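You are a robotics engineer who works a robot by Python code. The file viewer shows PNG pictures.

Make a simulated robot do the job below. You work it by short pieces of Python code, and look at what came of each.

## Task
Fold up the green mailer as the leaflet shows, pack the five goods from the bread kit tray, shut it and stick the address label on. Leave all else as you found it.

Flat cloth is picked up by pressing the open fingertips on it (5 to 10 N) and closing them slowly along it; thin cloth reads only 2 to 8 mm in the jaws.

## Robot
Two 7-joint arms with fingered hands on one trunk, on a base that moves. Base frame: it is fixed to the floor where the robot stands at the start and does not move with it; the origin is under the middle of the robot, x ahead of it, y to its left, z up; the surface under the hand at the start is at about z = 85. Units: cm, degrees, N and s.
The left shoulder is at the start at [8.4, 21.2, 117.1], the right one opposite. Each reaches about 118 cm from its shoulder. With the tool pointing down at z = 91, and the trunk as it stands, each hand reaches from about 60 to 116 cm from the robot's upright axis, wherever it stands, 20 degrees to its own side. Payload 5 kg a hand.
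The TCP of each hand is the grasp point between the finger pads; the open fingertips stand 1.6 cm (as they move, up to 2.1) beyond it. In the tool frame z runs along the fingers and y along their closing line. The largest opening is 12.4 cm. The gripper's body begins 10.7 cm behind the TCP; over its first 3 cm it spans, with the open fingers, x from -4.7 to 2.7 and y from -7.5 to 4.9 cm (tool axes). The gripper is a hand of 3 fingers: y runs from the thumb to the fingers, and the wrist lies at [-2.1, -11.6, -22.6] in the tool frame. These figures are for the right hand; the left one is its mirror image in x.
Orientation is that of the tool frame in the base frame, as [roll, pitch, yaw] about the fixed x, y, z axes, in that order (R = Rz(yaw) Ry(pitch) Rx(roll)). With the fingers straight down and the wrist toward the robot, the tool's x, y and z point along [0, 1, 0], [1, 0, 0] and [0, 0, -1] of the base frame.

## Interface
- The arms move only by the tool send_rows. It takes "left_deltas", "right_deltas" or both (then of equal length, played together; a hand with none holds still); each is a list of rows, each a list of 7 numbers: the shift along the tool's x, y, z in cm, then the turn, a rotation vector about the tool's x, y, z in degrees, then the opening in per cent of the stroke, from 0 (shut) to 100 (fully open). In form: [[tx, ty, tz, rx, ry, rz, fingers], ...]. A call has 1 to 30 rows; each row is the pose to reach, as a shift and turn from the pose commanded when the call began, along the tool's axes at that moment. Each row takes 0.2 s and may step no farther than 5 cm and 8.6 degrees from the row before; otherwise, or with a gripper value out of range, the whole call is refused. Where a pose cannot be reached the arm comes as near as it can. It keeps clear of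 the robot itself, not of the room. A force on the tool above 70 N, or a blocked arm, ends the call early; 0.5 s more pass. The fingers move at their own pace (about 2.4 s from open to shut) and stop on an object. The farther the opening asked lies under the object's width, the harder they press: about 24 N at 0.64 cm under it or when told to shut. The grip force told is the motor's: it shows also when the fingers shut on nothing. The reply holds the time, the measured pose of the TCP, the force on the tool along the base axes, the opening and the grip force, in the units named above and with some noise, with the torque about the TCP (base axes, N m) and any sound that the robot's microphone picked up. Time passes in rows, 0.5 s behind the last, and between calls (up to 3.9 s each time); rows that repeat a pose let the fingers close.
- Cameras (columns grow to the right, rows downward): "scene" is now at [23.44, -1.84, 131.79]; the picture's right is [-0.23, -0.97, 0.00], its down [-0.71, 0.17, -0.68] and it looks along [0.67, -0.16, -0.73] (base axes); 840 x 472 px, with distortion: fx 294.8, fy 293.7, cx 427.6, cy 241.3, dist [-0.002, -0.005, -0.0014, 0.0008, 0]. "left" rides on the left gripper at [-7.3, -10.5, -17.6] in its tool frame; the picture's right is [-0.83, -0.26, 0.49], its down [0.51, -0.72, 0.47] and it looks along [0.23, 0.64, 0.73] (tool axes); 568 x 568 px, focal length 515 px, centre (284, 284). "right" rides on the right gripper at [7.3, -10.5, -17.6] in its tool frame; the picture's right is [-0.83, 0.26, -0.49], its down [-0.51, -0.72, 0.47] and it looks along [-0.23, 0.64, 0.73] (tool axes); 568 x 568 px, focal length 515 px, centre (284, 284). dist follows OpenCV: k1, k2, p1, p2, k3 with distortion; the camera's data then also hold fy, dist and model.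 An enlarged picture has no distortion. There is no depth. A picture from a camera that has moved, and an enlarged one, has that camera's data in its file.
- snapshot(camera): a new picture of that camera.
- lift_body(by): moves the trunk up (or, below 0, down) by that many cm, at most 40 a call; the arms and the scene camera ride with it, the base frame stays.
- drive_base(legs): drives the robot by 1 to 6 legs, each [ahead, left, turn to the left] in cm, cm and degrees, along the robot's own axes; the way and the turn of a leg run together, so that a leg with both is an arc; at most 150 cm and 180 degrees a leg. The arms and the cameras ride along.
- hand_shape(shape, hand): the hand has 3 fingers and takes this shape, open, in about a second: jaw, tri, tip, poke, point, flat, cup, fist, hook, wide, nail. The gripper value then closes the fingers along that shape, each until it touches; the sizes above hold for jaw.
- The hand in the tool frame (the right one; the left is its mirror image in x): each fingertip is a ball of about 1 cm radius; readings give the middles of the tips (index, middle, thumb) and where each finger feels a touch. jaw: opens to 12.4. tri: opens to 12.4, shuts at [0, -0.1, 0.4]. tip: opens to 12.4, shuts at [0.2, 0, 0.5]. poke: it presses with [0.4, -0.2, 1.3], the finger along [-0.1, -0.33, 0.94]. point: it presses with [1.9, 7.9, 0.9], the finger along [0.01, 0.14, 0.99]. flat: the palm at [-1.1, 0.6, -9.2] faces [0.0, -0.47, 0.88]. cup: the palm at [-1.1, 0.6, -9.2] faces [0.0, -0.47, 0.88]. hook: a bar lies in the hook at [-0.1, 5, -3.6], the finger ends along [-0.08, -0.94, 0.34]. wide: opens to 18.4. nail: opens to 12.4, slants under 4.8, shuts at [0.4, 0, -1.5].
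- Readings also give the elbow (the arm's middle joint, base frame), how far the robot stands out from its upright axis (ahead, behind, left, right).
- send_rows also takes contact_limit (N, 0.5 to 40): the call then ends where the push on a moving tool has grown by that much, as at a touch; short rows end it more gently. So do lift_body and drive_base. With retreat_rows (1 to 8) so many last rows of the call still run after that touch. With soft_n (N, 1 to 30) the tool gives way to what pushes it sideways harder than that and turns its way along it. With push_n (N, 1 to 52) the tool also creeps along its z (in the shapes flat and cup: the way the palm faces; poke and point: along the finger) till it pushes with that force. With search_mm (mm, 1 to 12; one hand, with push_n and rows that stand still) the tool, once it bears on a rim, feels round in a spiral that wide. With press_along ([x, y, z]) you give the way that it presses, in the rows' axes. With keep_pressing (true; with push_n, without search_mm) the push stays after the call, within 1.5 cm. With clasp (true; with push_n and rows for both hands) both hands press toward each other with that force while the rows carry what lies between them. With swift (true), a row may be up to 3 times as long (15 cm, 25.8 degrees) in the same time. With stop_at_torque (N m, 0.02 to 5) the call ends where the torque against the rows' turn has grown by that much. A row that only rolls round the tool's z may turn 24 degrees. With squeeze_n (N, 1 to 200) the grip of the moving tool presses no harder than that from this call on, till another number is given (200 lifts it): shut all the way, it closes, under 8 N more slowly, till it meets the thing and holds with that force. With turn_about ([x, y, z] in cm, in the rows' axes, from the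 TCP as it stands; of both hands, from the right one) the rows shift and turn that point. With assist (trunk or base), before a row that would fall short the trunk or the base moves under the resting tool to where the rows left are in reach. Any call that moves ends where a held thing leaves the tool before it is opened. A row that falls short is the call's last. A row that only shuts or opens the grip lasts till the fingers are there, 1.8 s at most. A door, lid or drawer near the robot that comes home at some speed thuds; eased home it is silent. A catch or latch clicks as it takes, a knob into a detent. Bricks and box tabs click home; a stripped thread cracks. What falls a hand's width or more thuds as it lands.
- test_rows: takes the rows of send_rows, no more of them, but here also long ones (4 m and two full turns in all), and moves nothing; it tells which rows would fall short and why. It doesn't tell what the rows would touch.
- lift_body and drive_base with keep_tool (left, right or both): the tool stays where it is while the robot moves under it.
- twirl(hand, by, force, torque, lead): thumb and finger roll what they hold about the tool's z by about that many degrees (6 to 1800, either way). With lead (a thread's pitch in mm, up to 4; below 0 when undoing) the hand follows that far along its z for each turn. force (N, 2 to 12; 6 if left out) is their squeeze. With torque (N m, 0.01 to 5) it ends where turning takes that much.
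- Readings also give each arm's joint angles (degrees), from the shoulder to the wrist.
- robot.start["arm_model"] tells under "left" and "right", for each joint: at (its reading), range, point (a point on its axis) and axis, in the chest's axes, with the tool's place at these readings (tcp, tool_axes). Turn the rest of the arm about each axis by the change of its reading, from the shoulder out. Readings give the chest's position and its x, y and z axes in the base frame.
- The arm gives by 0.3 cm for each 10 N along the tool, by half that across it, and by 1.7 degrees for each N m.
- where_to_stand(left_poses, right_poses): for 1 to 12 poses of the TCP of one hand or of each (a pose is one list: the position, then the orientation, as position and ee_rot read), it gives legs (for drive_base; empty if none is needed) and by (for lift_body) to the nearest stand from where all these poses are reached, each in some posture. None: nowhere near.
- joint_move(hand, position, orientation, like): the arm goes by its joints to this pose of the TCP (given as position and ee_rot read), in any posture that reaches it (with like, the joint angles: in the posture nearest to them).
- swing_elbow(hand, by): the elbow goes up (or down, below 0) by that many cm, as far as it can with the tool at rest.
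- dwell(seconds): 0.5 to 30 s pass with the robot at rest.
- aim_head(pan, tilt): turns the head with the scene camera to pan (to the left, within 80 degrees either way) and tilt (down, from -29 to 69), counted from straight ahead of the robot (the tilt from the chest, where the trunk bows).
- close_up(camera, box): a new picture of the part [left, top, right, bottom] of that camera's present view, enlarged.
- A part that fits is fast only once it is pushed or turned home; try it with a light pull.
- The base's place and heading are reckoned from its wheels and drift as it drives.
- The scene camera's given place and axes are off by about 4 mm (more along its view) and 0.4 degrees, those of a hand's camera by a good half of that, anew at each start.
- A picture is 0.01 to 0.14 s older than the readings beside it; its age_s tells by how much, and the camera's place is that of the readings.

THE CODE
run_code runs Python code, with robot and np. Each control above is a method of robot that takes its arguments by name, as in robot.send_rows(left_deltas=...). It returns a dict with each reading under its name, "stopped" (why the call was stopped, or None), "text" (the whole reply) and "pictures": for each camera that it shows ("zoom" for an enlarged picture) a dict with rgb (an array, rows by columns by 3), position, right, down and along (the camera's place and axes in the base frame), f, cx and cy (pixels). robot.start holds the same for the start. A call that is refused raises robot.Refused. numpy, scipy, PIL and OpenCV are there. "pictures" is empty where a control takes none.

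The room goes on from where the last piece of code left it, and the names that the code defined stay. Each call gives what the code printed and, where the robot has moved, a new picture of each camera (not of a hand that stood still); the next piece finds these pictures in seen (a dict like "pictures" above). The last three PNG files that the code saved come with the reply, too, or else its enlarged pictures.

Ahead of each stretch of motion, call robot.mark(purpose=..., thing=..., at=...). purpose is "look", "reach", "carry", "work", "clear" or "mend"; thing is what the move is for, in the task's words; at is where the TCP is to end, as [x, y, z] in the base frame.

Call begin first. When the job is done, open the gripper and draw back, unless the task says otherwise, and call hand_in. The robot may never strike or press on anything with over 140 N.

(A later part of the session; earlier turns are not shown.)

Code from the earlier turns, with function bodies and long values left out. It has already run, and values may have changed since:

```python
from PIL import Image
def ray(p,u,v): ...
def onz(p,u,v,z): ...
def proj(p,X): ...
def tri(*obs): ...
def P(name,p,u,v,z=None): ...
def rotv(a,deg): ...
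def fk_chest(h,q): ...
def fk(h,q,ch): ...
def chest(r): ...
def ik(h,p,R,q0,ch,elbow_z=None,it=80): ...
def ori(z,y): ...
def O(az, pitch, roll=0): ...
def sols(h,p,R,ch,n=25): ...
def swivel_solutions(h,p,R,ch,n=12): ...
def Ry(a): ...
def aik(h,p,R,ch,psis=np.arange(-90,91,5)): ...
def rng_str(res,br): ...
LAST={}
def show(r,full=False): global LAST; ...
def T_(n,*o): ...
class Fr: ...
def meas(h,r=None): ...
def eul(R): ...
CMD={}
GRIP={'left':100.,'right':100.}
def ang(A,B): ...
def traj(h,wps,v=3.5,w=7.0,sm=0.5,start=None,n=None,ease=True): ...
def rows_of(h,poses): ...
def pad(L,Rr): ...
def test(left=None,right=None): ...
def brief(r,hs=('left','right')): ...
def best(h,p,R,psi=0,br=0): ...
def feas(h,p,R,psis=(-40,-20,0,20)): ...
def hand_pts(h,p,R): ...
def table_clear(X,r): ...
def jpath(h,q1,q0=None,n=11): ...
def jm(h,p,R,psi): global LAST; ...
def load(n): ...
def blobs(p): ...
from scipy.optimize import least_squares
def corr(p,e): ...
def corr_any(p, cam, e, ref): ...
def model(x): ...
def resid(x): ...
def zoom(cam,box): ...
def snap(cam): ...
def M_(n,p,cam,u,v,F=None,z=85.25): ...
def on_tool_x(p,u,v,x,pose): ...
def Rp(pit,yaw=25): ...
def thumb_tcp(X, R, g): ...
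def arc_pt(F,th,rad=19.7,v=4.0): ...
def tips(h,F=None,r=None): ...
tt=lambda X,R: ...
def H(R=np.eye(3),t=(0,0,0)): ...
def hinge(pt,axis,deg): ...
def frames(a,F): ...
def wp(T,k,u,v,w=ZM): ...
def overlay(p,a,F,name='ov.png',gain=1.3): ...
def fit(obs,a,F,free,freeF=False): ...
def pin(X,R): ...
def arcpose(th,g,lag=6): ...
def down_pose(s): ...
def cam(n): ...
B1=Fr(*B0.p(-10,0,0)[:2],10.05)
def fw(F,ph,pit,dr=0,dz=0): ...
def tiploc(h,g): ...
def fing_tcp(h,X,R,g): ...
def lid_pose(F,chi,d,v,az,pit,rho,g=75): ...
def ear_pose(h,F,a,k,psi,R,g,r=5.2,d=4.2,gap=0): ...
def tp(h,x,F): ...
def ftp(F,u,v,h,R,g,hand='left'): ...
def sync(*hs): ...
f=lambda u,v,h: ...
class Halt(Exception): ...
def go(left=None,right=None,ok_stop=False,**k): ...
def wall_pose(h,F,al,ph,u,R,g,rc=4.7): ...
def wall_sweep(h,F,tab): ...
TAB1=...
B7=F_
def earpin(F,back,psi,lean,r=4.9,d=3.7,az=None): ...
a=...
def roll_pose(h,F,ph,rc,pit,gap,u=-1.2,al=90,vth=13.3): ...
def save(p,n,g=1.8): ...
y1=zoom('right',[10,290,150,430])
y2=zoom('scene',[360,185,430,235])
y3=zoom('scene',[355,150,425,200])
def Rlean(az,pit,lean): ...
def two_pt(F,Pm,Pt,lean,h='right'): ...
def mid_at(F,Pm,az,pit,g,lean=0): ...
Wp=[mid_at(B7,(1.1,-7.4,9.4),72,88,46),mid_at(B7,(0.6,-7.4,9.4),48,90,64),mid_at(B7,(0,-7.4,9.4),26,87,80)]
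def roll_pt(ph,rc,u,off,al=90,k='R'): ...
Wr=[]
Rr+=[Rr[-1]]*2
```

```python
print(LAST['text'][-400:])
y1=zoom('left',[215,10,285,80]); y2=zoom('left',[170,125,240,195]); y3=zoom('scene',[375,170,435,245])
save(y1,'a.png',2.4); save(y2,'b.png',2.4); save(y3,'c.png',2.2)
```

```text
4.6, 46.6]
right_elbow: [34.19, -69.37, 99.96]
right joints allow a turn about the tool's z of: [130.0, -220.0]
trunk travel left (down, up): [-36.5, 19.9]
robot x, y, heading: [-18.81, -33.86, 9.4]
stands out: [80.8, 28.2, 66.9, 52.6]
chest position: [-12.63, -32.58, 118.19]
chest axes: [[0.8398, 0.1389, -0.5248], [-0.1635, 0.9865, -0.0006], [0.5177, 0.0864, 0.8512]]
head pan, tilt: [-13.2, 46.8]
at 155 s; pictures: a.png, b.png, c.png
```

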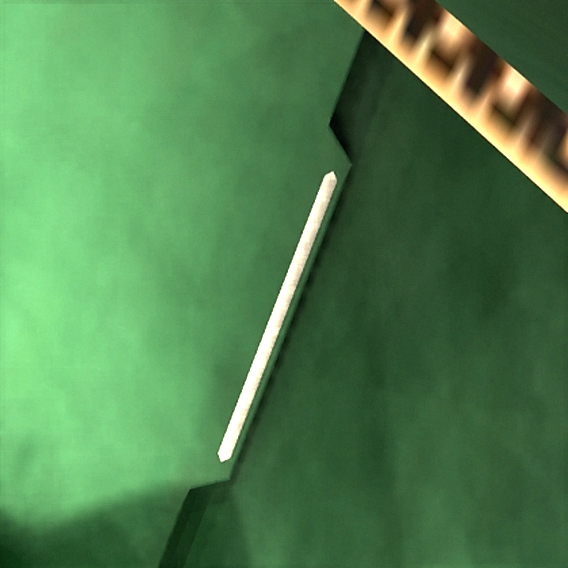

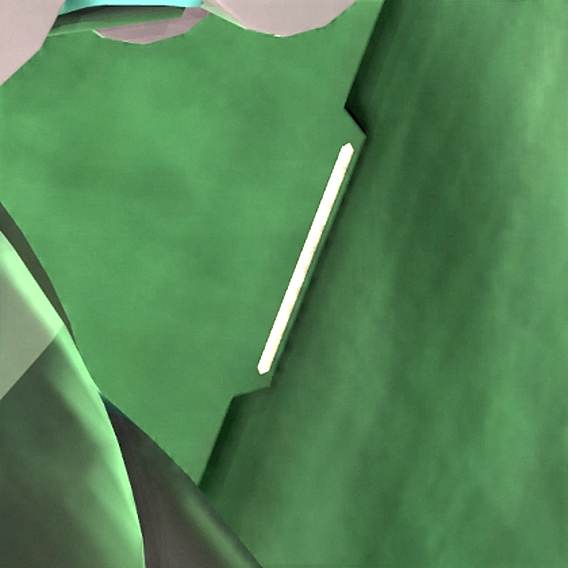

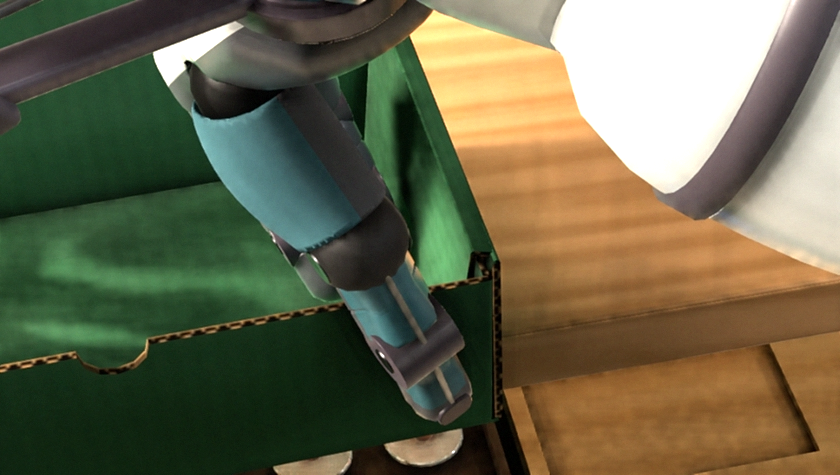

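```python
zq=zoom('scene',[215,190,435,290])
for p_,u,v in ((y1,351,163),(y1,231,480),(y2,366,135),(y2,271,387)): print(B7.inv(onz(p_,u,v,85.26)))
print(B7.inv(onz(y3,497,417,85.1)), B7.inv(onz(y3,499,262,92.6)))
overlay(zq,dict(a,oR=90,iR=180,FR=90,BR=90,front=89),Fr(*B7.p(0,-0.55,0)[:2],B7.yaw),'ov1.png',1.7)
```

```text
[ -5.09 -11.03   0.26]
[ -2.4  -10.93   0.26]
[  3.29 -10.88   0.26]
[  5.97 -10.77   0.26]
[ -7.4  -12.77   0.1 ] [ -7.83 -12.91   7.6 ]
at 155 s; pictures: ov1.png
```

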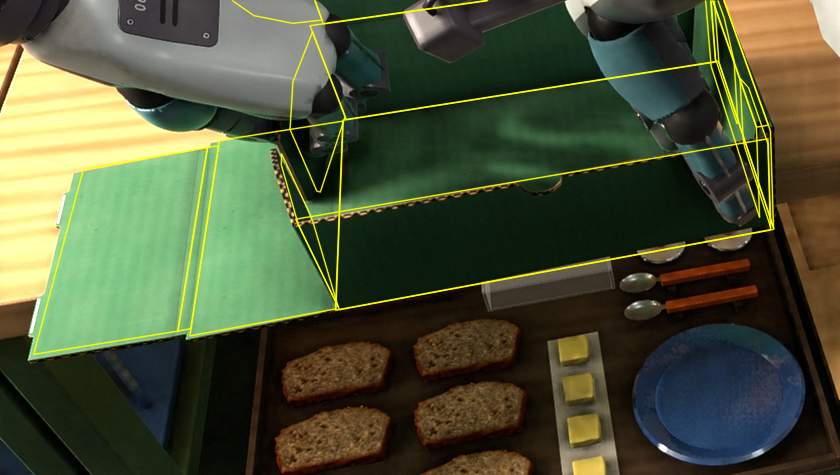

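```python
B8=Fr(*B7.p(0.1,-0.55,0)[:2],B7.yaw+0.2); BX=B8
robot.mark(purpose='work',thing="mailer's right inner wall",at=list(CMD['right'][0]+B8.R@np.array([0,-1.7,0])))
Rcmd=CMD['right']
go([CMD['left']+(0,)]*4,push_n=30,keep_pressing=True,press_along=[float(x) for x in CMD['left'][1].T@np.array([0,0,-1.])])
p,R=Rcmd; g=GRIP['right']
Rr=[(p+B8.R@np.array([0,-d,0.0]),R,g) for d in (0.2,0.45,0.7,0.95,1.2,1.45,1.65,1.65,1.65)]
r=go(right=Rr,contact_limit=16); print(tips('right'))
zl=zoom('left',[60,0,330,230]); save(zl,'a.png',2.2)
```

```text
* left joints allow a turn about the tool's z of: [160.0, -150.0]
 left: box [ 2.94 13.34  3.81] F [-3.45  0.05 27.3 ] T [-0.07 -0.1  -0.02] w 0.21 gf 24.3 err 0.0 0.0
    q [100.7, 54.2, -71.9, 106.2, 85.3, -49.8, -58.0] elbow [8.63, 29.45, 107.02]
    left_mean force [-2.18, -1.3, 24.88]
    left_still pressing with 30
    left_fingertips [[-0.85, 0.65, 0.35], [1.41, 0.92, 0.32], [0.31, -1.02, 0.22]]
    left_touch [[-0.84, 0.0, 0.39], [1.57, 0.29, 0.44], [0.19, -0.19, 0.26]]
 right: box [-5.29 -9.    3.83] F [ 3.48 10.23  2.8 ] T [ 0.16 -0.17  0.55] w 6.91 gf 0.1 err 0.4 1.5
  * right joints allow a turn about the tool's z of: [130.0, -220.0]
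 left: box [ 2.78 13.17  3.4 ] F [-2.47 -2.28 27.4 ] T [-0.16 -0.13 -0.1 ] w 0.23 gf 23.9 err 0.47 0.3
 right: box [ -5.16 -10.62   3.69] F [ 2.51 12.04  0.7 ] T [ 0.19 -0.07  0.55] w 6.9 gf 0.0 err 0.35 1.4
    q [95.1, 34.2, -63.3, 113.3, 43.5, -103.3, 45.8] elbow [33.5, -70.87, 100.06]
    right_mean force [-0.27, 12.39, 0.25]
    right_fingertips [[0.88, 4.43, 0.47], [-1.46, 4.37, 0.51], [-0.07, -4.44, 0.43]]
    right_touch [None, [-2.12, 4.13, 1.53], None]
[[ -1.12  -9.2    2.19]
 [ -0.7  -11.43   2.75]
 [ -9.51 -11.54   4.13]]
at 158 s; pictures: scene, right, left, a.png
```

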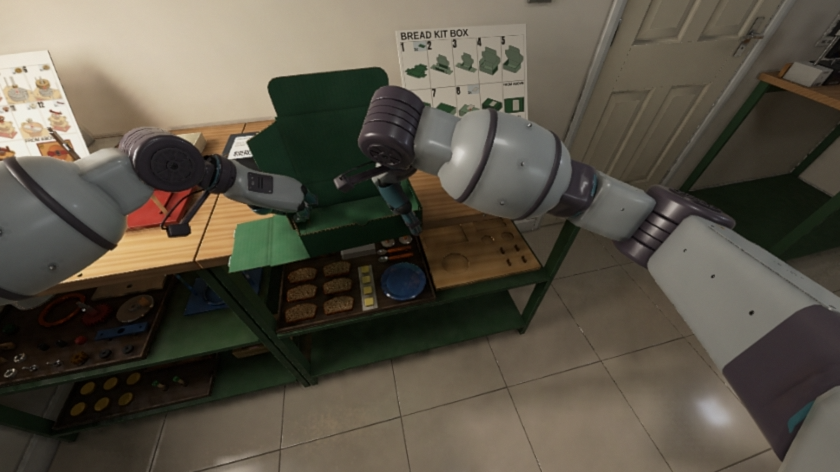

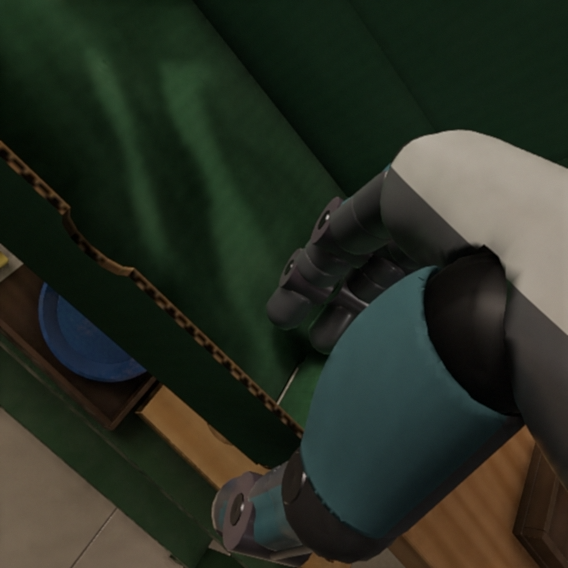

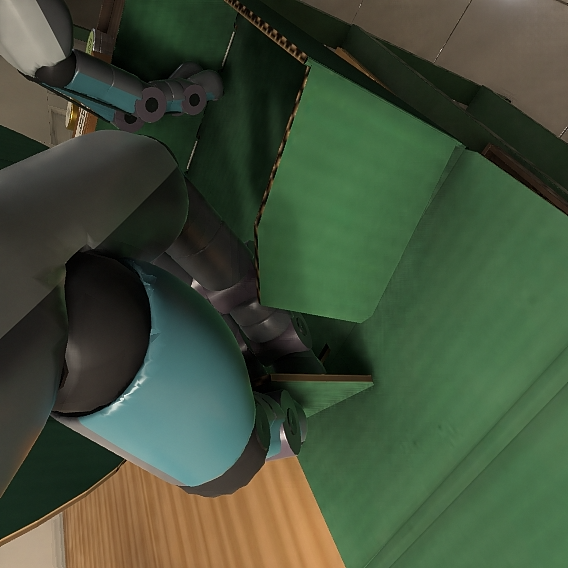

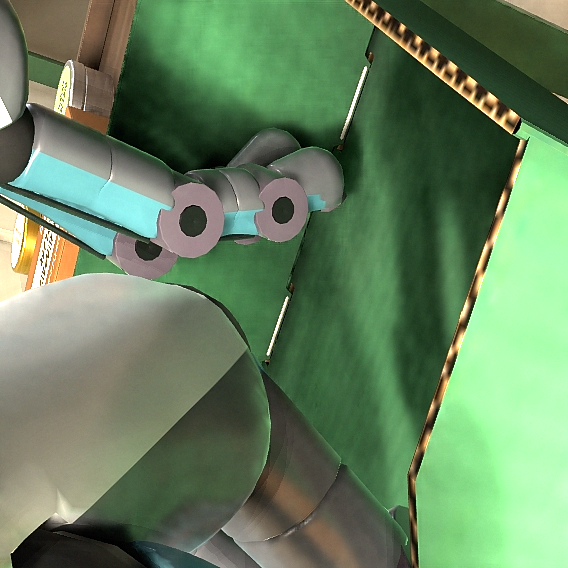

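```python
print(LAST['text'][-250:])
y1=zoom('left',[195,5,265,75]); y2=zoom('left',[160,115,230,185]); y3=zoom('scene',[380,165,450,250])
save(y1,'a.png',2.6); save(y2,'b.png',2.6); save(y3,'c.png',2.2)
```

```text
19.9]
robot x, y, heading: [-18.81, -33.86, 9.4]
stands out: [80.8, 28.3, 66.9, 54.2]
chest position: [-12.64, -32.69, 118.04]
chest axes: [[0.8399, 0.1389, -0.5247], [-0.1635, 0.9865, -0.0005], [0.5176, 0.0862, 0.8513]]
head pan, tilt: [-13.2, 46.8]
at 158 s; pictures: a.png, b.png, c.png
```

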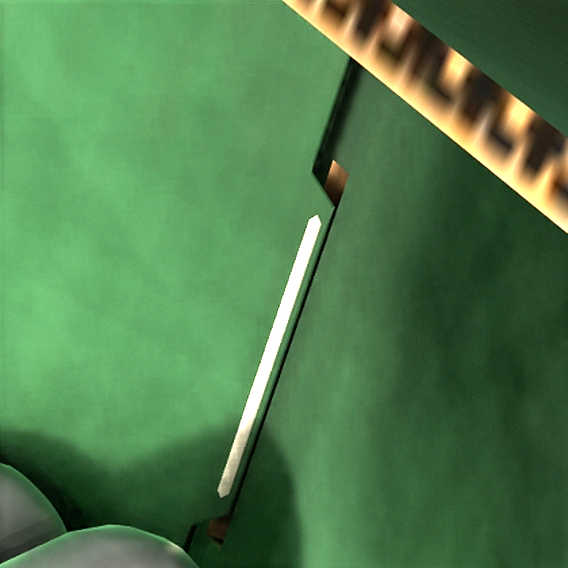

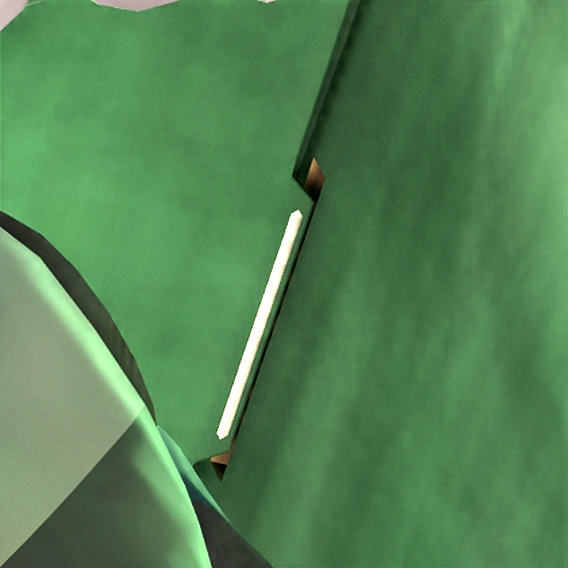

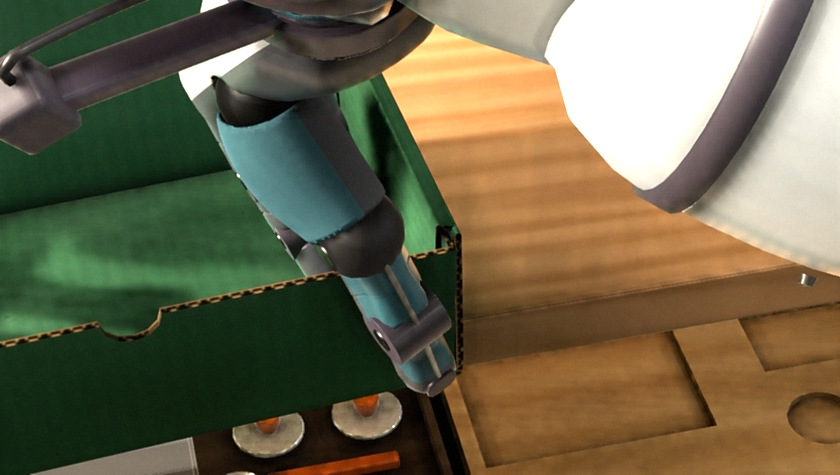

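```python
p,R=CMD['right']; g=GRIP['right']; tl=tiploc('right',g)
Pm=p+R@tl[1]; ax=(R@(tl[1]-tl[2])); ax/=np.linalg.norm(ax)
def rl(deg,dz,dv=0):
    Q=rotv(ax,deg); R2=Q@R; return (Pm-R2@tl[1]+B8.R@np.array([0,dv,dz]),R2,g)
print((B8.R.T@rl(9,0)[1])[:,2],(B8.R.T@R)[:,2])
Rr=[rl(3,0),rl(6,-0.05,-0.03),rl(9,-0.15,-0.06),rl(10,-0.35,-0.08),rl(10,-0.6,-0.08),rl(10,-0.85,-0.08),rl(10,-0.85,-0.08),rl(10,-0.85,-0.08)]
robot.mark(purpose='work',thing="mailer's right inner wall",at=list(Rr[-1][0]))
r=go(right=Rr,contact_limit=25); print(tips('right'))
zl=zoom('left',[140,0,330,190]); save(zl,'a.png',2.4)
```

```text
[-0.15 -0.13 -0.98] [-0.15 -0.29 -0.95]
  * right joints allow a turn about the tool's z of: [120.0, -220.0]
 left: box [ 2.79 13.16  3.04] F [-1.62 -1.01 28.1 ] T [-0.09 -0.13 -0.07] w 0.23 gf 24.3 err 0.81 0.3
 right: box [ -5.26 -10.92   3.18] F [0.58 7.83 4.6 ] T [ 0.03 -0.19  0.41] w 6.79 gf 0.1 err 0.32 1.3
    q [90.7, 37.4, -58.1, 114.8, 46.0, -96.5, 48.3] elbow [31.92, -73.75, 97.96]
    right_mean force [-1.01, 9.49, 4.67]
    right_fingertips [[0.88, 4.43, 0.47], [-1.47, 4.31, 0.53], [-0.07, -4.44, 0.43]]
    right_touch [None, [-2.21, 4.25, 0.49], None]
[[ -1.17  -9.38   1.96]
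 [ -0.87 -11.71   2.13]
 [ -9.63 -11.77   3.44]]
at 160 s; pictures: scene, right, a.png
```

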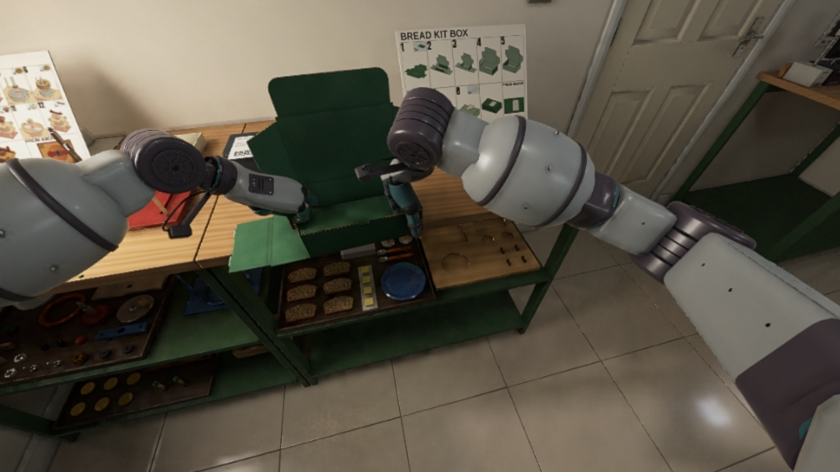

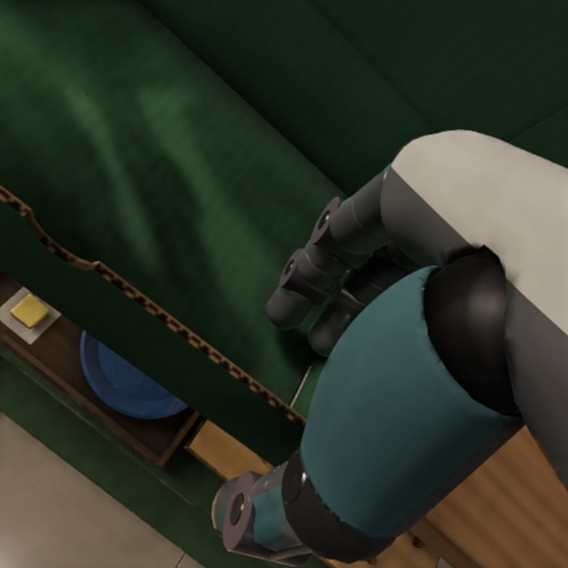

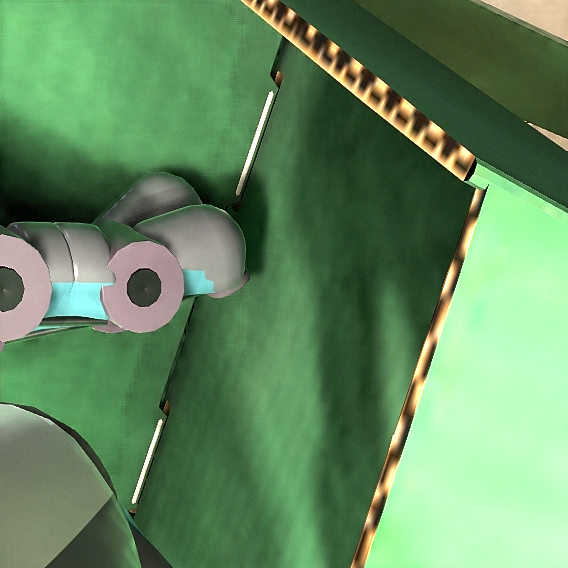

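```python
y1=zoom('left',[195,12,265,82]); y2=zoom('left',[160,118,230,188]); y3=zoom('scene',[385,165,455,250])
save(y1,'a.png',2.6); save(y2,'b.png',2.6); save(y3,'c.png',2.2)
print(tips('left'),LAST['left_touch'])
for p_,u,v in ((y1,351,163),): pass
```

```text
[[ 2.14 12.74  2.25]
 [ 4.16 11.88  3.43]
 [ 3.61 14.12  3.37]] [[-0.82, -0.26, 0.46], [1.68, 0.42, 0.69], [0.66, -0.22, 0.15]]
at 160 s; pictures: a.png, b.png, c.png
```

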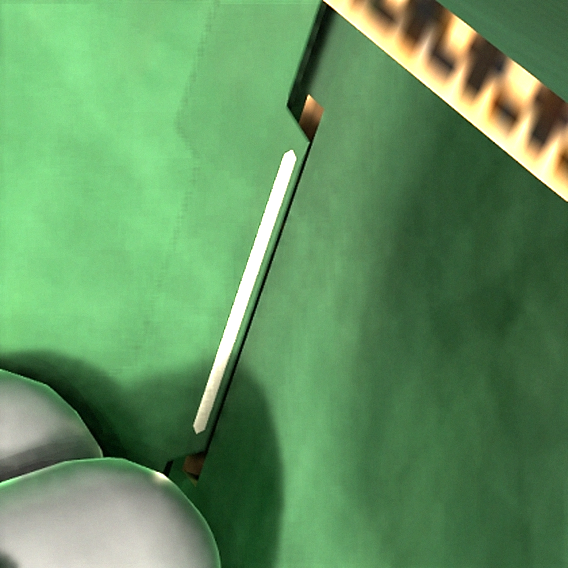

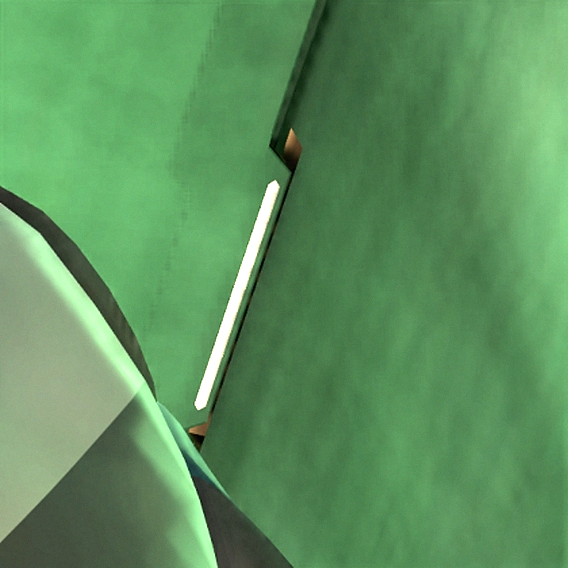

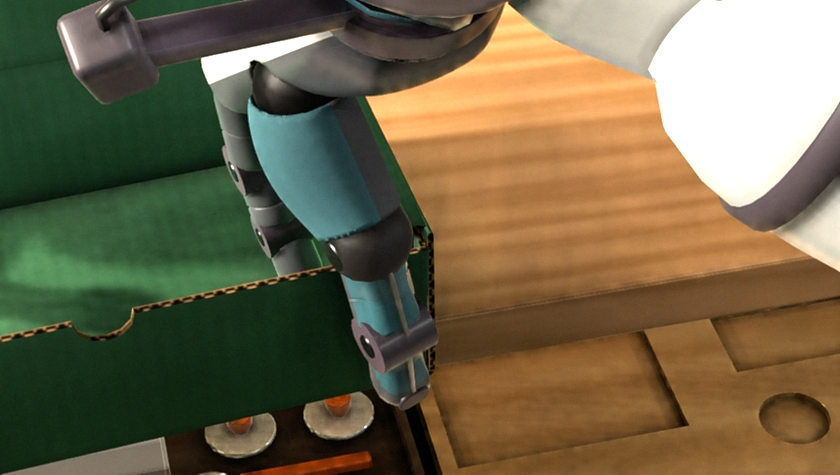

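```python
zq=zoom('scene',[215,190,435,290]); save(zq,'a.png',1.7)
B9=Fr(*B8.p(0.3,-1.0,0)[:2],B8.yaw)
for p_,u,v in ((y1,308,95),(y1,324,108),(y1,198,484),(y2,291,129),(y2,302,148),(y2,201,452)): print(B9.inv(onz(p_,u,v,85.26)))
p,R=meas('right'); print('contact',B9.inv(p+R@np.array(LAST['right_touch'][1])))
overlay(zq,dict(a,oR=90,iR=180,FR=90,BR=90,front=87),B9,'ov1.png',1.7)
overlay(y3,dict(a,oR=90,iR=180,FR=90,BR=90,front=87),B9,'ov2.png',2.2)
```

```text
[ -4.73 -12.04   0.26]
[ -4.77 -11.59   0.26]
[ -1.49 -11.36   0.26]
[  3.67 -11.53   0.26]
[  3.64 -11.1    0.26]
[  6.9  -10.86   0.26]
contact [ -1.09 -11.44   2.25]
at 160 s; pictures: a.png, ov1.png, ov2.png
```

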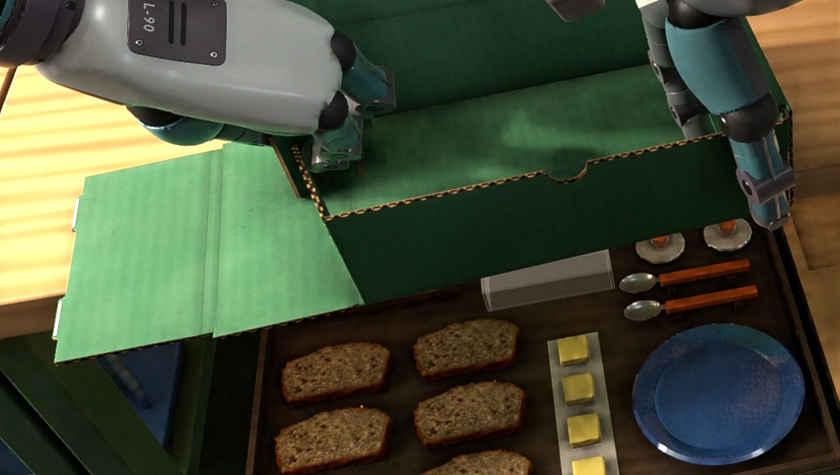

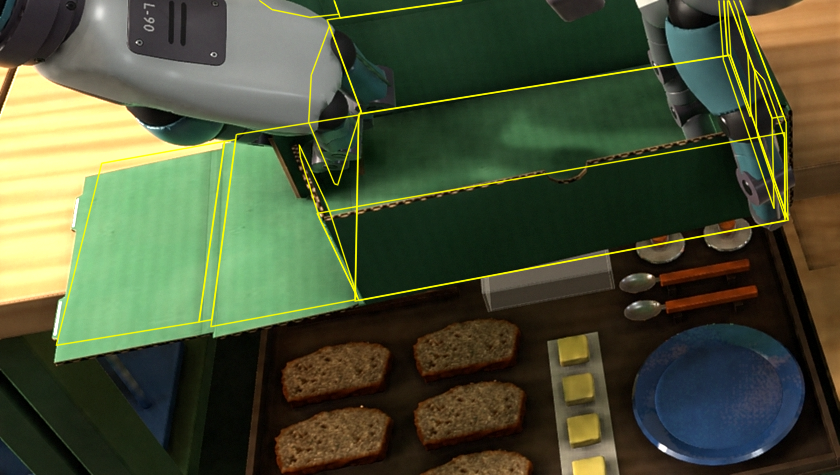

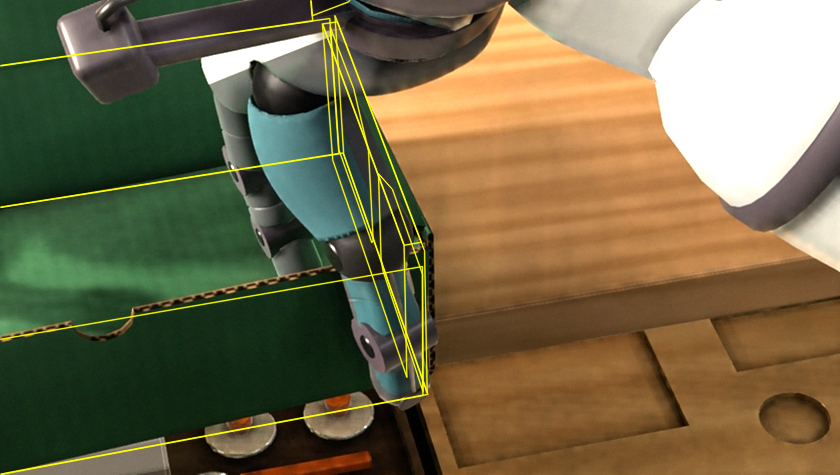

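```python
obs=[(zq,'iL',(-7.27,27.27),(55,361)),(zq,'iL',(7.27,27.27),(86,177)),(zq,'base',(-8.1,12.05),(364,303)),(zq,'front',(-15.2,11.95),(325,217)),(y3,'oR',(-8,-19.55),(431,233)),(y3,'oR',(-8,-14.2),(433,350)),
(y1,'base',(-5.75,-11.63),(316,101)),(y2,'base',(2.55,-11.63),(296,138))]
A_,F_=fit(obs,dict(a,oR=90,iR=180,FR=90,BR=90,front=87),B9,['front','oR'],True)
B9=F_; BX=B9; A9=A_
print('contact',B9.inv(p+R@np.array(LAST['right_touch'][1])),tips('right'),tips('left'), 'edge u',B9.inv(B1.p(-3.85,-10,0)))
```

```text
{'front': 87.0, 'back': 89.0, 'lid': -3.0, 'dL': 22.4, 'BL': 80.0, 'FL': 77.4, 'BR': 90.0, 'FR': 90.0, 'oR': 88.0, 'iR': 180.0} Fr(55.69,-20.04,13.89,85.00) res [0.11 0.17 0.11 0.07 0.03 0.49 0.17 0.25]
contact [ -1.98 -11.52   2.25] [[ -2.19  -8.44   1.96]
 [ -2.02 -10.78   2.13]
 [-10.78 -10.37   3.44]] [[ 2.29 13.47  2.25]
 [ 4.26 12.51  3.43]
 [ 3.83 14.77  3.37]] edge u [ -4.8  -10.89   0.  ]
at 160 s; pictures: none, as the robot has not moved
```

```python
p,R=CMD['right']; Pm0=B9.inv(p+R@tiploc('right',GRIP['right'])[1]); print(Pm0)
vv=Pm0[1]
Wa=[]
for Pm,Pt in (((-0.8,vv,2.4),(-10.8,-10.5,5.5)),((0.8,vv,2.7),(-10.6,-10.9,8.0)),((2.0,vv,3.0),(-9.3,-11.5,9.6)),((2.6,vv,3.1),(-7.4,-11.85,9.7)),((2.7,vv,3.1),(-6.0,-11.9,9.3))):
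    w_,x=two_pt(B9,Pm,Pt,5); Wa.append(w_); print(x,tp('right',w_,B9),'wrist',B9.inv(w_[0]+w_[1]@np.array([-2.1,-11.6,-22.6])),feas('right',w_[0],w_[1],(-20,0)))
Rr=traj('right',Wa,v=1.0,w=4,sm=0.4); Rr+=[Rr[-1]]; print(len(Rr)); test(right=Rr)
```

```text
[ -1.71 -11.12   1.98]
[  7.1  107.32  67.14] [[-1.1, -8.8, 2.2], [-0.8, -11.1, 2.4], [-10.8, -10.5, 5.5]] wrist [-10.09 -10.43  29.36] -45..50 [108  58 -97  50] [108  68 -82  57]
[  9.22 115.16  84.35] [[0.4, -8.8, 2.5], [0.8, -11.1, 2.7], [-10.6, -10.9, 8.0]] wrist [ -5.74 -10.2   31.09] -35..50 [ 101   65 -101   45] [101  77 -86  50]
[ 12.92 120.6   88.61] [[1.5, -8.8, 2.8], [2.0, -11.1, 3.0], [-9.3, -11.5, 9.6]] wrist [ -2.16 -10.01  31.99] -35..50 [  95   68 -103   39] [ 95  82 -89  43]
[ 16.6  123.81  79.65] [[1.9, -8.8, 2.9], [2.6, -11.1, 3.1], [-7.4, -11.8, 9.7]] wrist [ 0.38 -9.7  31.96] -30..50 [  90   70 -105   33] [ 90  84 -90  36]
[ 19.18 125.97  68.99] [[1.9, -8.9, 2.9], [2.7, -11.1, 3.1], [-6.0, -11.9, 9.3]] wrist [ 1.96 -9.3  31.62] -30..55 [  87   70 -105   29] [ 87  85 -91  32]
11
TEST 11 rows: every row is in reach
right fingertips at the last pose, as now bent (base frame): [[58.9, -28.7, 88.3], [60.1, -30.7, 88.5], [53.1, -32.9, 93.6]]
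at 160 s; pictures: scene
```

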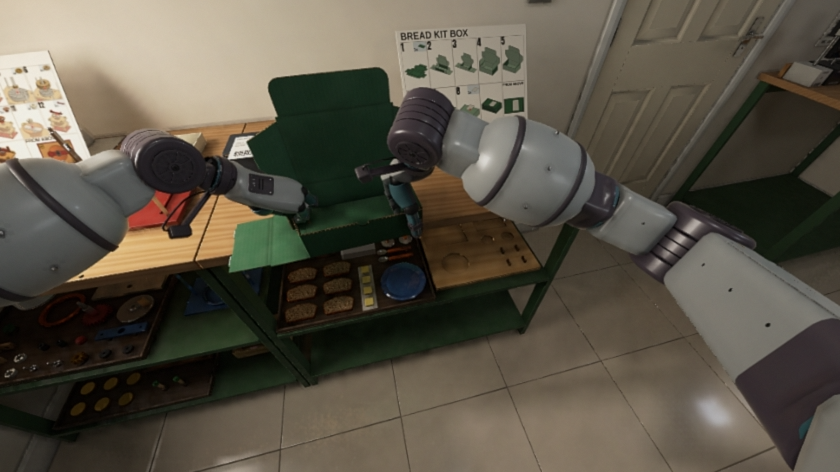

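```python
import inspect
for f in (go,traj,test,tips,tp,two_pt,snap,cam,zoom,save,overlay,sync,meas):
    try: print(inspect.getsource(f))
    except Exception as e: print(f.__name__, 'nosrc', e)
print(len(Rr)); print(Wa)
print(CMD); print(GRIP)
print(tips('left',B9)); print(tips('right',B9))
for c in ('scene','left','right'):
    p=snap(c); save(p,'s_'+c)
```

```text
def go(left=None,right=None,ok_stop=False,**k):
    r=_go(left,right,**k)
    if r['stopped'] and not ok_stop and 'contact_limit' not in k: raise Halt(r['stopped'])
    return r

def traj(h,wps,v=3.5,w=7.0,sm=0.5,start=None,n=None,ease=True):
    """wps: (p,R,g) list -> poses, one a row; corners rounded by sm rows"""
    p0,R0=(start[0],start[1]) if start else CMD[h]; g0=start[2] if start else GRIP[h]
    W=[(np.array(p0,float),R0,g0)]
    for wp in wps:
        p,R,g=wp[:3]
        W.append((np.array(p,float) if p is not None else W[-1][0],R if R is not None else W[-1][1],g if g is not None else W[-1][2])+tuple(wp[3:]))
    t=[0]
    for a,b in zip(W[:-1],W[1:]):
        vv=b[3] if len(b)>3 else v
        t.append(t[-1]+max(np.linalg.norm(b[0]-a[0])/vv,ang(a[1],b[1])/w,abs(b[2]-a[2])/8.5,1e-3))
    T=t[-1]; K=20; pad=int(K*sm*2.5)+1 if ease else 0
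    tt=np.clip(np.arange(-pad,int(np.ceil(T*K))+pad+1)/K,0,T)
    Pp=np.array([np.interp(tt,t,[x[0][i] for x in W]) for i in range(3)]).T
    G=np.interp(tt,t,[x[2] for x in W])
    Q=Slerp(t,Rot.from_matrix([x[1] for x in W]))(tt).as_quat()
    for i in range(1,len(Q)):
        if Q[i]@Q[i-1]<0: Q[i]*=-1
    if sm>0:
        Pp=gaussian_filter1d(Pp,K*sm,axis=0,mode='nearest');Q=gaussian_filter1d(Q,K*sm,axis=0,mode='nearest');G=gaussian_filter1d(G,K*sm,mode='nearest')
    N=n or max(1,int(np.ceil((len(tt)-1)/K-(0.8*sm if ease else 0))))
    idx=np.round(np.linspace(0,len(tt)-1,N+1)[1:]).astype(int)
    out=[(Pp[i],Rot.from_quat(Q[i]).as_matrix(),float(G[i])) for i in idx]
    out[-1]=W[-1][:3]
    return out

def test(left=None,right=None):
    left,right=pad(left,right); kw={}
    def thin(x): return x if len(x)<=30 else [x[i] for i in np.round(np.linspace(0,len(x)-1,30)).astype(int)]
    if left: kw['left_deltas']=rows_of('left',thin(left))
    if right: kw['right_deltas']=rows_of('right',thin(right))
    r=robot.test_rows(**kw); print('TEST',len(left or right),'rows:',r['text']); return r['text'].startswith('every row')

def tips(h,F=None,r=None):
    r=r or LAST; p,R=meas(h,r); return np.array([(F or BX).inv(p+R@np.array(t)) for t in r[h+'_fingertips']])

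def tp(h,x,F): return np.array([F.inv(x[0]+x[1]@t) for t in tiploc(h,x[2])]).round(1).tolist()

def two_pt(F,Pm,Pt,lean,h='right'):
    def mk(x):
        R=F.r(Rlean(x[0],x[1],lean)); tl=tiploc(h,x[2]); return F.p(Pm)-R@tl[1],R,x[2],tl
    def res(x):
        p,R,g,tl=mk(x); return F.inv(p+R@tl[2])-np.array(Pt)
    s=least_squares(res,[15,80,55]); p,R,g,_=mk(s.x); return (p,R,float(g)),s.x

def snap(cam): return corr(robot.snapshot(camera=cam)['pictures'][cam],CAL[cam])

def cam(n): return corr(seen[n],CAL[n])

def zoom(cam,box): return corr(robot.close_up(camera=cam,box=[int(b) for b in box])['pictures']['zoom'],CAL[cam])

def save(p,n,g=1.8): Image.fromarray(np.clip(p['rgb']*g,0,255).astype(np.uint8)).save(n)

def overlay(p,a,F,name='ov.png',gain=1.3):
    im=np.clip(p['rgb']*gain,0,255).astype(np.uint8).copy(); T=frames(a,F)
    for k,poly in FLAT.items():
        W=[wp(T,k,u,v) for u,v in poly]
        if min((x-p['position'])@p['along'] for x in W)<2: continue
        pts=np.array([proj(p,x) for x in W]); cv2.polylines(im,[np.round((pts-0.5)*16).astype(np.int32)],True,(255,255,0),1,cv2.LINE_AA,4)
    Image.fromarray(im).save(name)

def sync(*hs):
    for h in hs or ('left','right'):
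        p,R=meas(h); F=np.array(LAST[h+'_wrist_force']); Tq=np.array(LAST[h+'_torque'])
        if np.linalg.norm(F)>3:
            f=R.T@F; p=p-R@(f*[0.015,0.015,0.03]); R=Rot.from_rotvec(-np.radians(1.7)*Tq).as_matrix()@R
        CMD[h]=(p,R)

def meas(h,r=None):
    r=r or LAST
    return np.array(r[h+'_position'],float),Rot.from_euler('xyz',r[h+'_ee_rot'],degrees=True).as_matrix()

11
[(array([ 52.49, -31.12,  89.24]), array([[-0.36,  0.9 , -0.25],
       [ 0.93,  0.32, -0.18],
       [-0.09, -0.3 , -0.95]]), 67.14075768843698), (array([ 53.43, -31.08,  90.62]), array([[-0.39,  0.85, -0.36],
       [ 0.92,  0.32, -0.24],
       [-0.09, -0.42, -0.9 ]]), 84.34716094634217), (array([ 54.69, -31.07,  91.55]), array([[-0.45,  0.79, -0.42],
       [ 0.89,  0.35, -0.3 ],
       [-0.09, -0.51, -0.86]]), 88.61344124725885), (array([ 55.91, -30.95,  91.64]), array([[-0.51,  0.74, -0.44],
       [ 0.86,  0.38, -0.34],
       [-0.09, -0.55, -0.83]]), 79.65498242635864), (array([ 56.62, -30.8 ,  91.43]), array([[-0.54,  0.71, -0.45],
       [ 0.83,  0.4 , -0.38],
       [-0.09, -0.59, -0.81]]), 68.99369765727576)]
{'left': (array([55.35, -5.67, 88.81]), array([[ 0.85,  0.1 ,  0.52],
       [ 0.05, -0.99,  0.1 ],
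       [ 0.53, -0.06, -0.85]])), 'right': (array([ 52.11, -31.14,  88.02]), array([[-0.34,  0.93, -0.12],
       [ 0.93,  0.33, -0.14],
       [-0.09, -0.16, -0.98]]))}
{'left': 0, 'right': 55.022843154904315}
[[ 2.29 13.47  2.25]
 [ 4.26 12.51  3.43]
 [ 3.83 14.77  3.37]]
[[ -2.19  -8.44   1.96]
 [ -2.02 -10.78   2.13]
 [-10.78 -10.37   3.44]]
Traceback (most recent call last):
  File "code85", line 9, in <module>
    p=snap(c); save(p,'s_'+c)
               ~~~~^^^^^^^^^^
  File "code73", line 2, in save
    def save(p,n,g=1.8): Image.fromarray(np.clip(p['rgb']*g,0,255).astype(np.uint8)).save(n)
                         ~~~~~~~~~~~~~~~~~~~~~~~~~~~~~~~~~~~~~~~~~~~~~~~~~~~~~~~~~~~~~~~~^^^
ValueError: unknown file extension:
at 160 s; pictures: none, as the robot has not moved
```

```python
for c in ('scene','left','right'):
    p=snap(c); save(p,'s_'+c+'.png',1.5)
print(TAB1); print(A9)
```

```text
[(3, 2, -5.8, 85, 19, 70, 100), (15, 8, -5.8, 85, 23, 66, 100), (30, 10, -5.4, 86, 29, 58, 100), (45, 11, -4, 87, 36, 46, 92), (60, 12, -2.4, 88, 43, 33, 82), (75, 13, -1.2, 89, 50, 20, 72), (88, 18, -0.9, 90, 56, 8, 62), (91, 42, -0.9, 90, 64, 0, 52), (92, 68, -0.9, 90, 72, 0, 44), (92, 92, -0.9, 90, 80, 0, 38)]
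{'front': np.float64(87.01116761985702), 'back': 89, 'lid': -3, 'dL': np.float64(22.380867340905027), 'BL': 80, 'FL': np.float64(77.38123501834336), 'BR': 90, 'FR': 90, 'oR': np.float64(88.03676149674457), 'iR': 180}
at 160 s; pictures: s_scene.png, s_left.png, s_right.png
```

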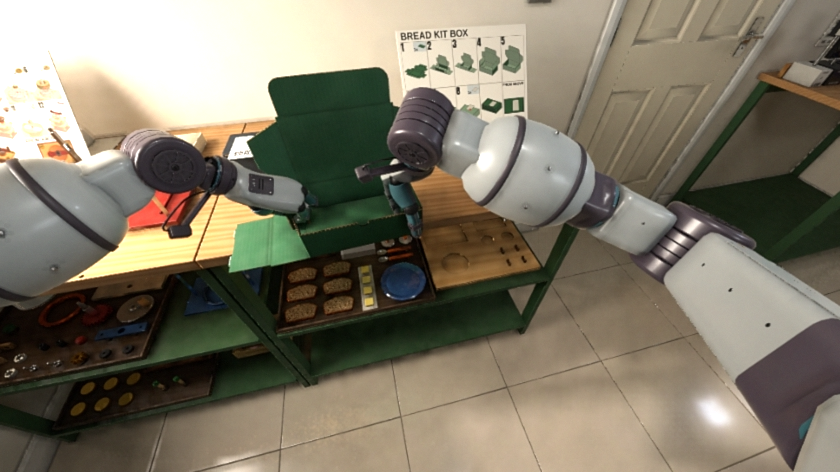

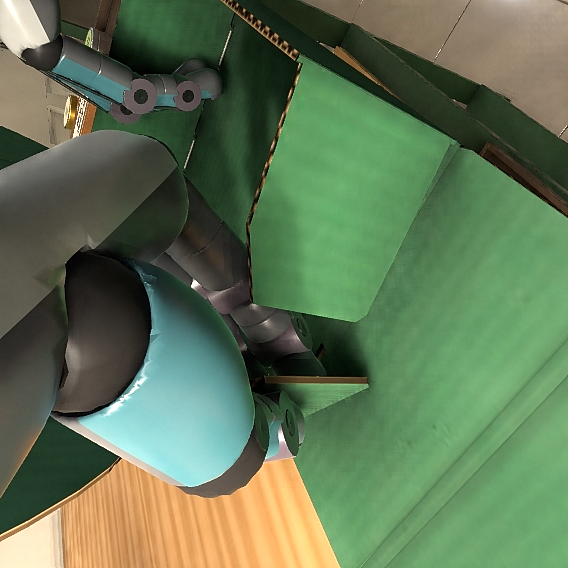

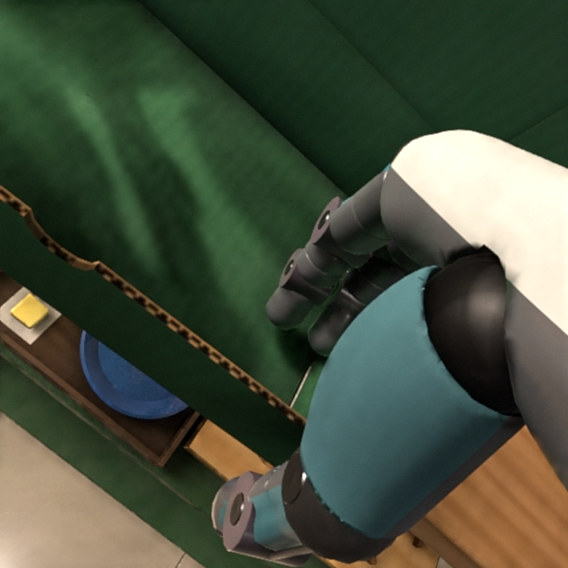

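```python
for x in Rr: print(tp('right',x,B9), round(x[2]))
print(LAST['text'])
z=zoom('left',(150,0,330,180)); save(z,'z1.png',1.8)
```

```text
[[-1.9, -8.7, 1.8], [-1.6, -11.1, 2.0], [-10.6, -10.4, 3.6]] 56
[[-1.5, -8.7, 2.0], [-1.2, -11.1, 2.2], [-10.7, -10.4, 4.5]] 61
[[-1.0, -8.8, 2.2], [-0.7, -11.1, 2.4], [-10.8, -10.5, 5.6]] 68
[[-0.3, -8.8, 2.4], [0.1, -11.1, 2.6], [-10.7, -10.7, 6.8]] 76
[[0.5, -8.8, 2.5], [0.9, -11.1, 2.7], [-10.5, -10.9, 8.0]] 84
[[1.1, -8.8, 2.7], [1.6, -11.1, 2.9], [-9.7, -11.3, 9.1]] 87
[[1.7, -8.8, 2.8], [2.3, -11.1, 3.0], [-8.5, -11.7, 9.6]] 85
[[1.9, -8.8, 2.9], [2.6, -11.1, 3.1], [-7.1, -11.9, 9.6]] 77
[[1.9, -8.9, 2.9], [2.7, -11.1, 3.1], [-6.1, -11.9, 9.3]] 70
[[1.9, -8.9, 2.9], [2.7, -11.1, 3.1], [-6.0, -11.9, 9.3]] 69
[[1.9, -8.9, 2.9], [2.7, -11.1, 3.1], [-6.0, -11.9, 9.3]] 69
clock: 160.5
left_position: [55.24, -5.88, 88.04]
left_ee_rot: [-176.5, -32.0, 3.7]
left_wrist_force: [-1.4, -1.3, 28.1]
left_mean force: [-1.0, -1.52, 27.96]
left_still pressing with: 30
left_torque: [-0.06, -0.14, -0.07]
left_width: 0.23
left_gripper_force: 24.3
left_shape: jaw
left_fingertips: [[-0.92, 0.52, 0.32], [1.49, 1.12, 0.4], [0.76, -1.05, 0.15]]
left_touch: [[-0.82, -0.26, 0.46], [1.68, 0.42, 0.69], [0.66, -0.22, 0.15]]
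left_joint angles: [100.0, 54.1, -71.9, 106.1, 85.0, -49.2, -58.4]
left_elbow: [8.57, 29.42, 106.72]
right_position: [51.85, -31.04, 88.18]
right_ee_rot: [-171.2, 5.2, 111.2]
right_wrist_force: [-0.9, 7.8, 4.6]
right_mean force: [-1.01, 9.49, 4.67]
right_torque: [0.06, -0.18, 0.41]
right_width: 6.79
right_gripper_force: 0.1
right_shape: jaw
right_fingertips: [[0.88, 4.43, 0.47], [-1.47, 4.31, 0.53], [-0.07, -4.44, 0.43]]
right_touch: [-, [-2.21, 4.25, 0.49], -]
right_joint angles: [90.7, 37.4, -58.1, 114.8, 46.0, -96.5, 48.3]
right_elbow: [31.92, -73.75, 97.96]
right joints allow a turn about the tool's z of: [120.0, -220.0]
trunk travel left (down, up): [-36.5, 19.9]
robot x, y, heading: [-18.81, -33.87, 9.4]
stands out: [80.8, 28.3, 66.9, 56.9]
chest position: [-12.7, -32.69, 118.21]
chest axes: [[0.8402, 0.1391, -0.5241], [-0.1634, 0.9866, -0.0002], [0.517, 0.0858, 0.8517]]
head pan, tilt: [-13.2, 46.8]
at 160 s; pictures: z1.png
```

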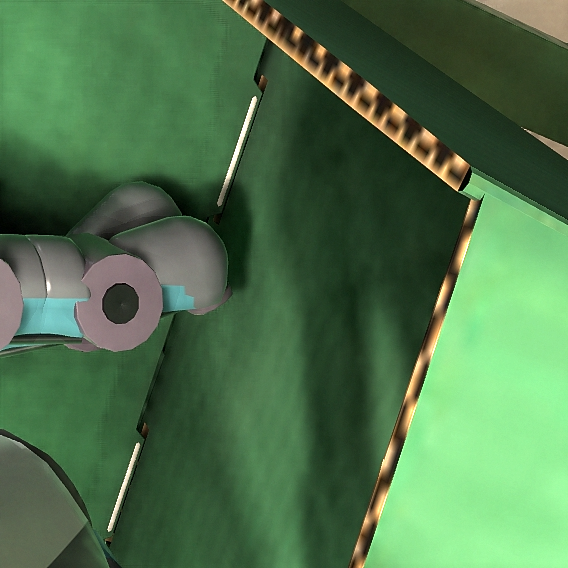

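```python
robot.mark(purpose='work',thing='green mailer: right inner wall, press its tabs home',at=[float(x) for x in Rr[-1][0]])
go([CMD['left']+(0,)]*2,push_n=27,keep_pressing=True,press_along=[float(x) for x in CMD['left'][1].T@np.array([0,0,-1.])])
cmdR=Rr[-1]
r=go(None,Rr[:10],push_n=6,press_along=[float(x) for x in CMD['right'][1].T@(-B9.R[:,1])])
print(tips('left',B9).round(2)); print(tips('right',B9).round(2))
print(r['text'])
```

```text
* left joints allow a turn about the tool's z of: [180.0, -220.0]
 left: box [ 2.96 13.87  2.99] F [-1.26 -1.75 27.5 ] T [-0.17 -0.1  -0.09] w 0.23 gf 24.1 err 0.0 0.0
    q [100.0, 54.1, -71.9, 106.1, 85.0, -49.2, -58.4] elbow [8.57, 29.42, 106.72]
    left_mean force [-1.56, -1.6, 27.91]
    left_still pressing with 27
    left_fingertips [[-0.92, 0.52, 0.32], [1.49, 1.12, 0.4], [0.76, -1.05, 0.15]]
    left_touch [[-0.79, -0.2, 0.35], [1.65, 0.43, 0.74], [0.51, -0.16, 0.07]]
 right: box [-6.37 -9.76  3.15] F [-0.7   8.83  4.1 ] T [-0.01 -0.24  0.37] w 6.79 gf 0.0 err 0.31 1.0
  * right joints allow a turn about the tool's z of: [110.0, -100.0]
 left: box [ 3.21 14.    2.06] F [-0.99 -1.09 26.5 ] T [-0.1   0.16 -0.05] w 0.17 gf 23.8 err 0.97 0.5
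 right: box [ -1.98 -10.39   6.27] F [-0.49  1.77 -0.9 ] T [ 0.04 -0.03  0.1 ] w 8.48 gf 0.1 err 0.0 0.0
    q [100.8, 25.9, -59.3, 87.6, 64.2, -110.6, 27.5] elbow [37.38, -64.28, 102.87]
    right_fingertips [[0.91, 5.2, 0.51], [-1.47, 5.38, 0.47], [-0.05, -5.07, 0.32]]
    right_touch [None, [-2.29, 5.27, 0.94], None]
[[ 2.62 13.96  1.47]
 [ 4.64 12.86  2.34]
 [ 3.97 15.09  2.13]]
[[  1.51  -8.52   2.74]
 [  2.45 -10.71   2.87]
 [ -6.09 -11.63   8.99]]
clock: 163.6
left_position: [55.44, -5.68, 87.06]
left_ee_rot: [-176.4, -31.5, 3.7]
left_wrist_force: [-0.7, -1.3, 26.5]
left_still pressing with: 27
left_torque: [-0.14, 0.13, -0.05]
left_width: 0.17
left_gripper_force: 23.8
left_shape: jaw
left_fingertips: [[-0.79, 0.16, 0.2], [1.52, 0.91, 0.55], [0.51, -1.19, 0.31]]
left_touch: [[-0.99, -0.07, 0.76], [1.61, 0.36, 0.54], [0.35, -0.5, 0.22]]
left_joint angles: [99.4, 53.9, -72.1, 105.5, 85.0, -49.0, -58.6]
left_elbow: [8.46, 29.55, 106.39]
right_position: [56.26, -30.6, 91.27]
right_ee_rot: [-144.0, 4.9, 123.2]
right_wrist_force: [-0.9, 1.6, -0.9]
right_torque: [0.05, -0.02, 0.1]
right_width: 8.48
right_gripper_force: 0.1
right_shape: jaw
right_fingertips: [[0.91, 5.2, 0.51], [-1.47, 5.38, 0.47], [-0.05, -5.07, 0.32]]
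right_touch: [-, [-2.29, 5.27, 0.94], -]
right_joint angles: [100.8, 25.9, -59.3, 87.6, 64.2, -110.6, 27.5]
right_elbow: [37.38, -64.28, 102.87]
right joints allow a turn about the tool's z of: [110.0, -100.0]
trunk travel left (down, up): [-36.5, 19.9]
robot x, y, heading: [-18.81, -33.87, 9.4]
stands out: [85.4, 28.3, 66.7, 48.9]
chest position: [-12.65, -32.76, 118.19]
chest axes: [[0.8397, 0.1393, -0.5249], [-0.1635, 0.9865, 0.0004], [0.5179, 0.0854, 0.8511]]
head pan, tilt: [-13.2, 46.8]
at 164 s; pictures: scene, right, left
```

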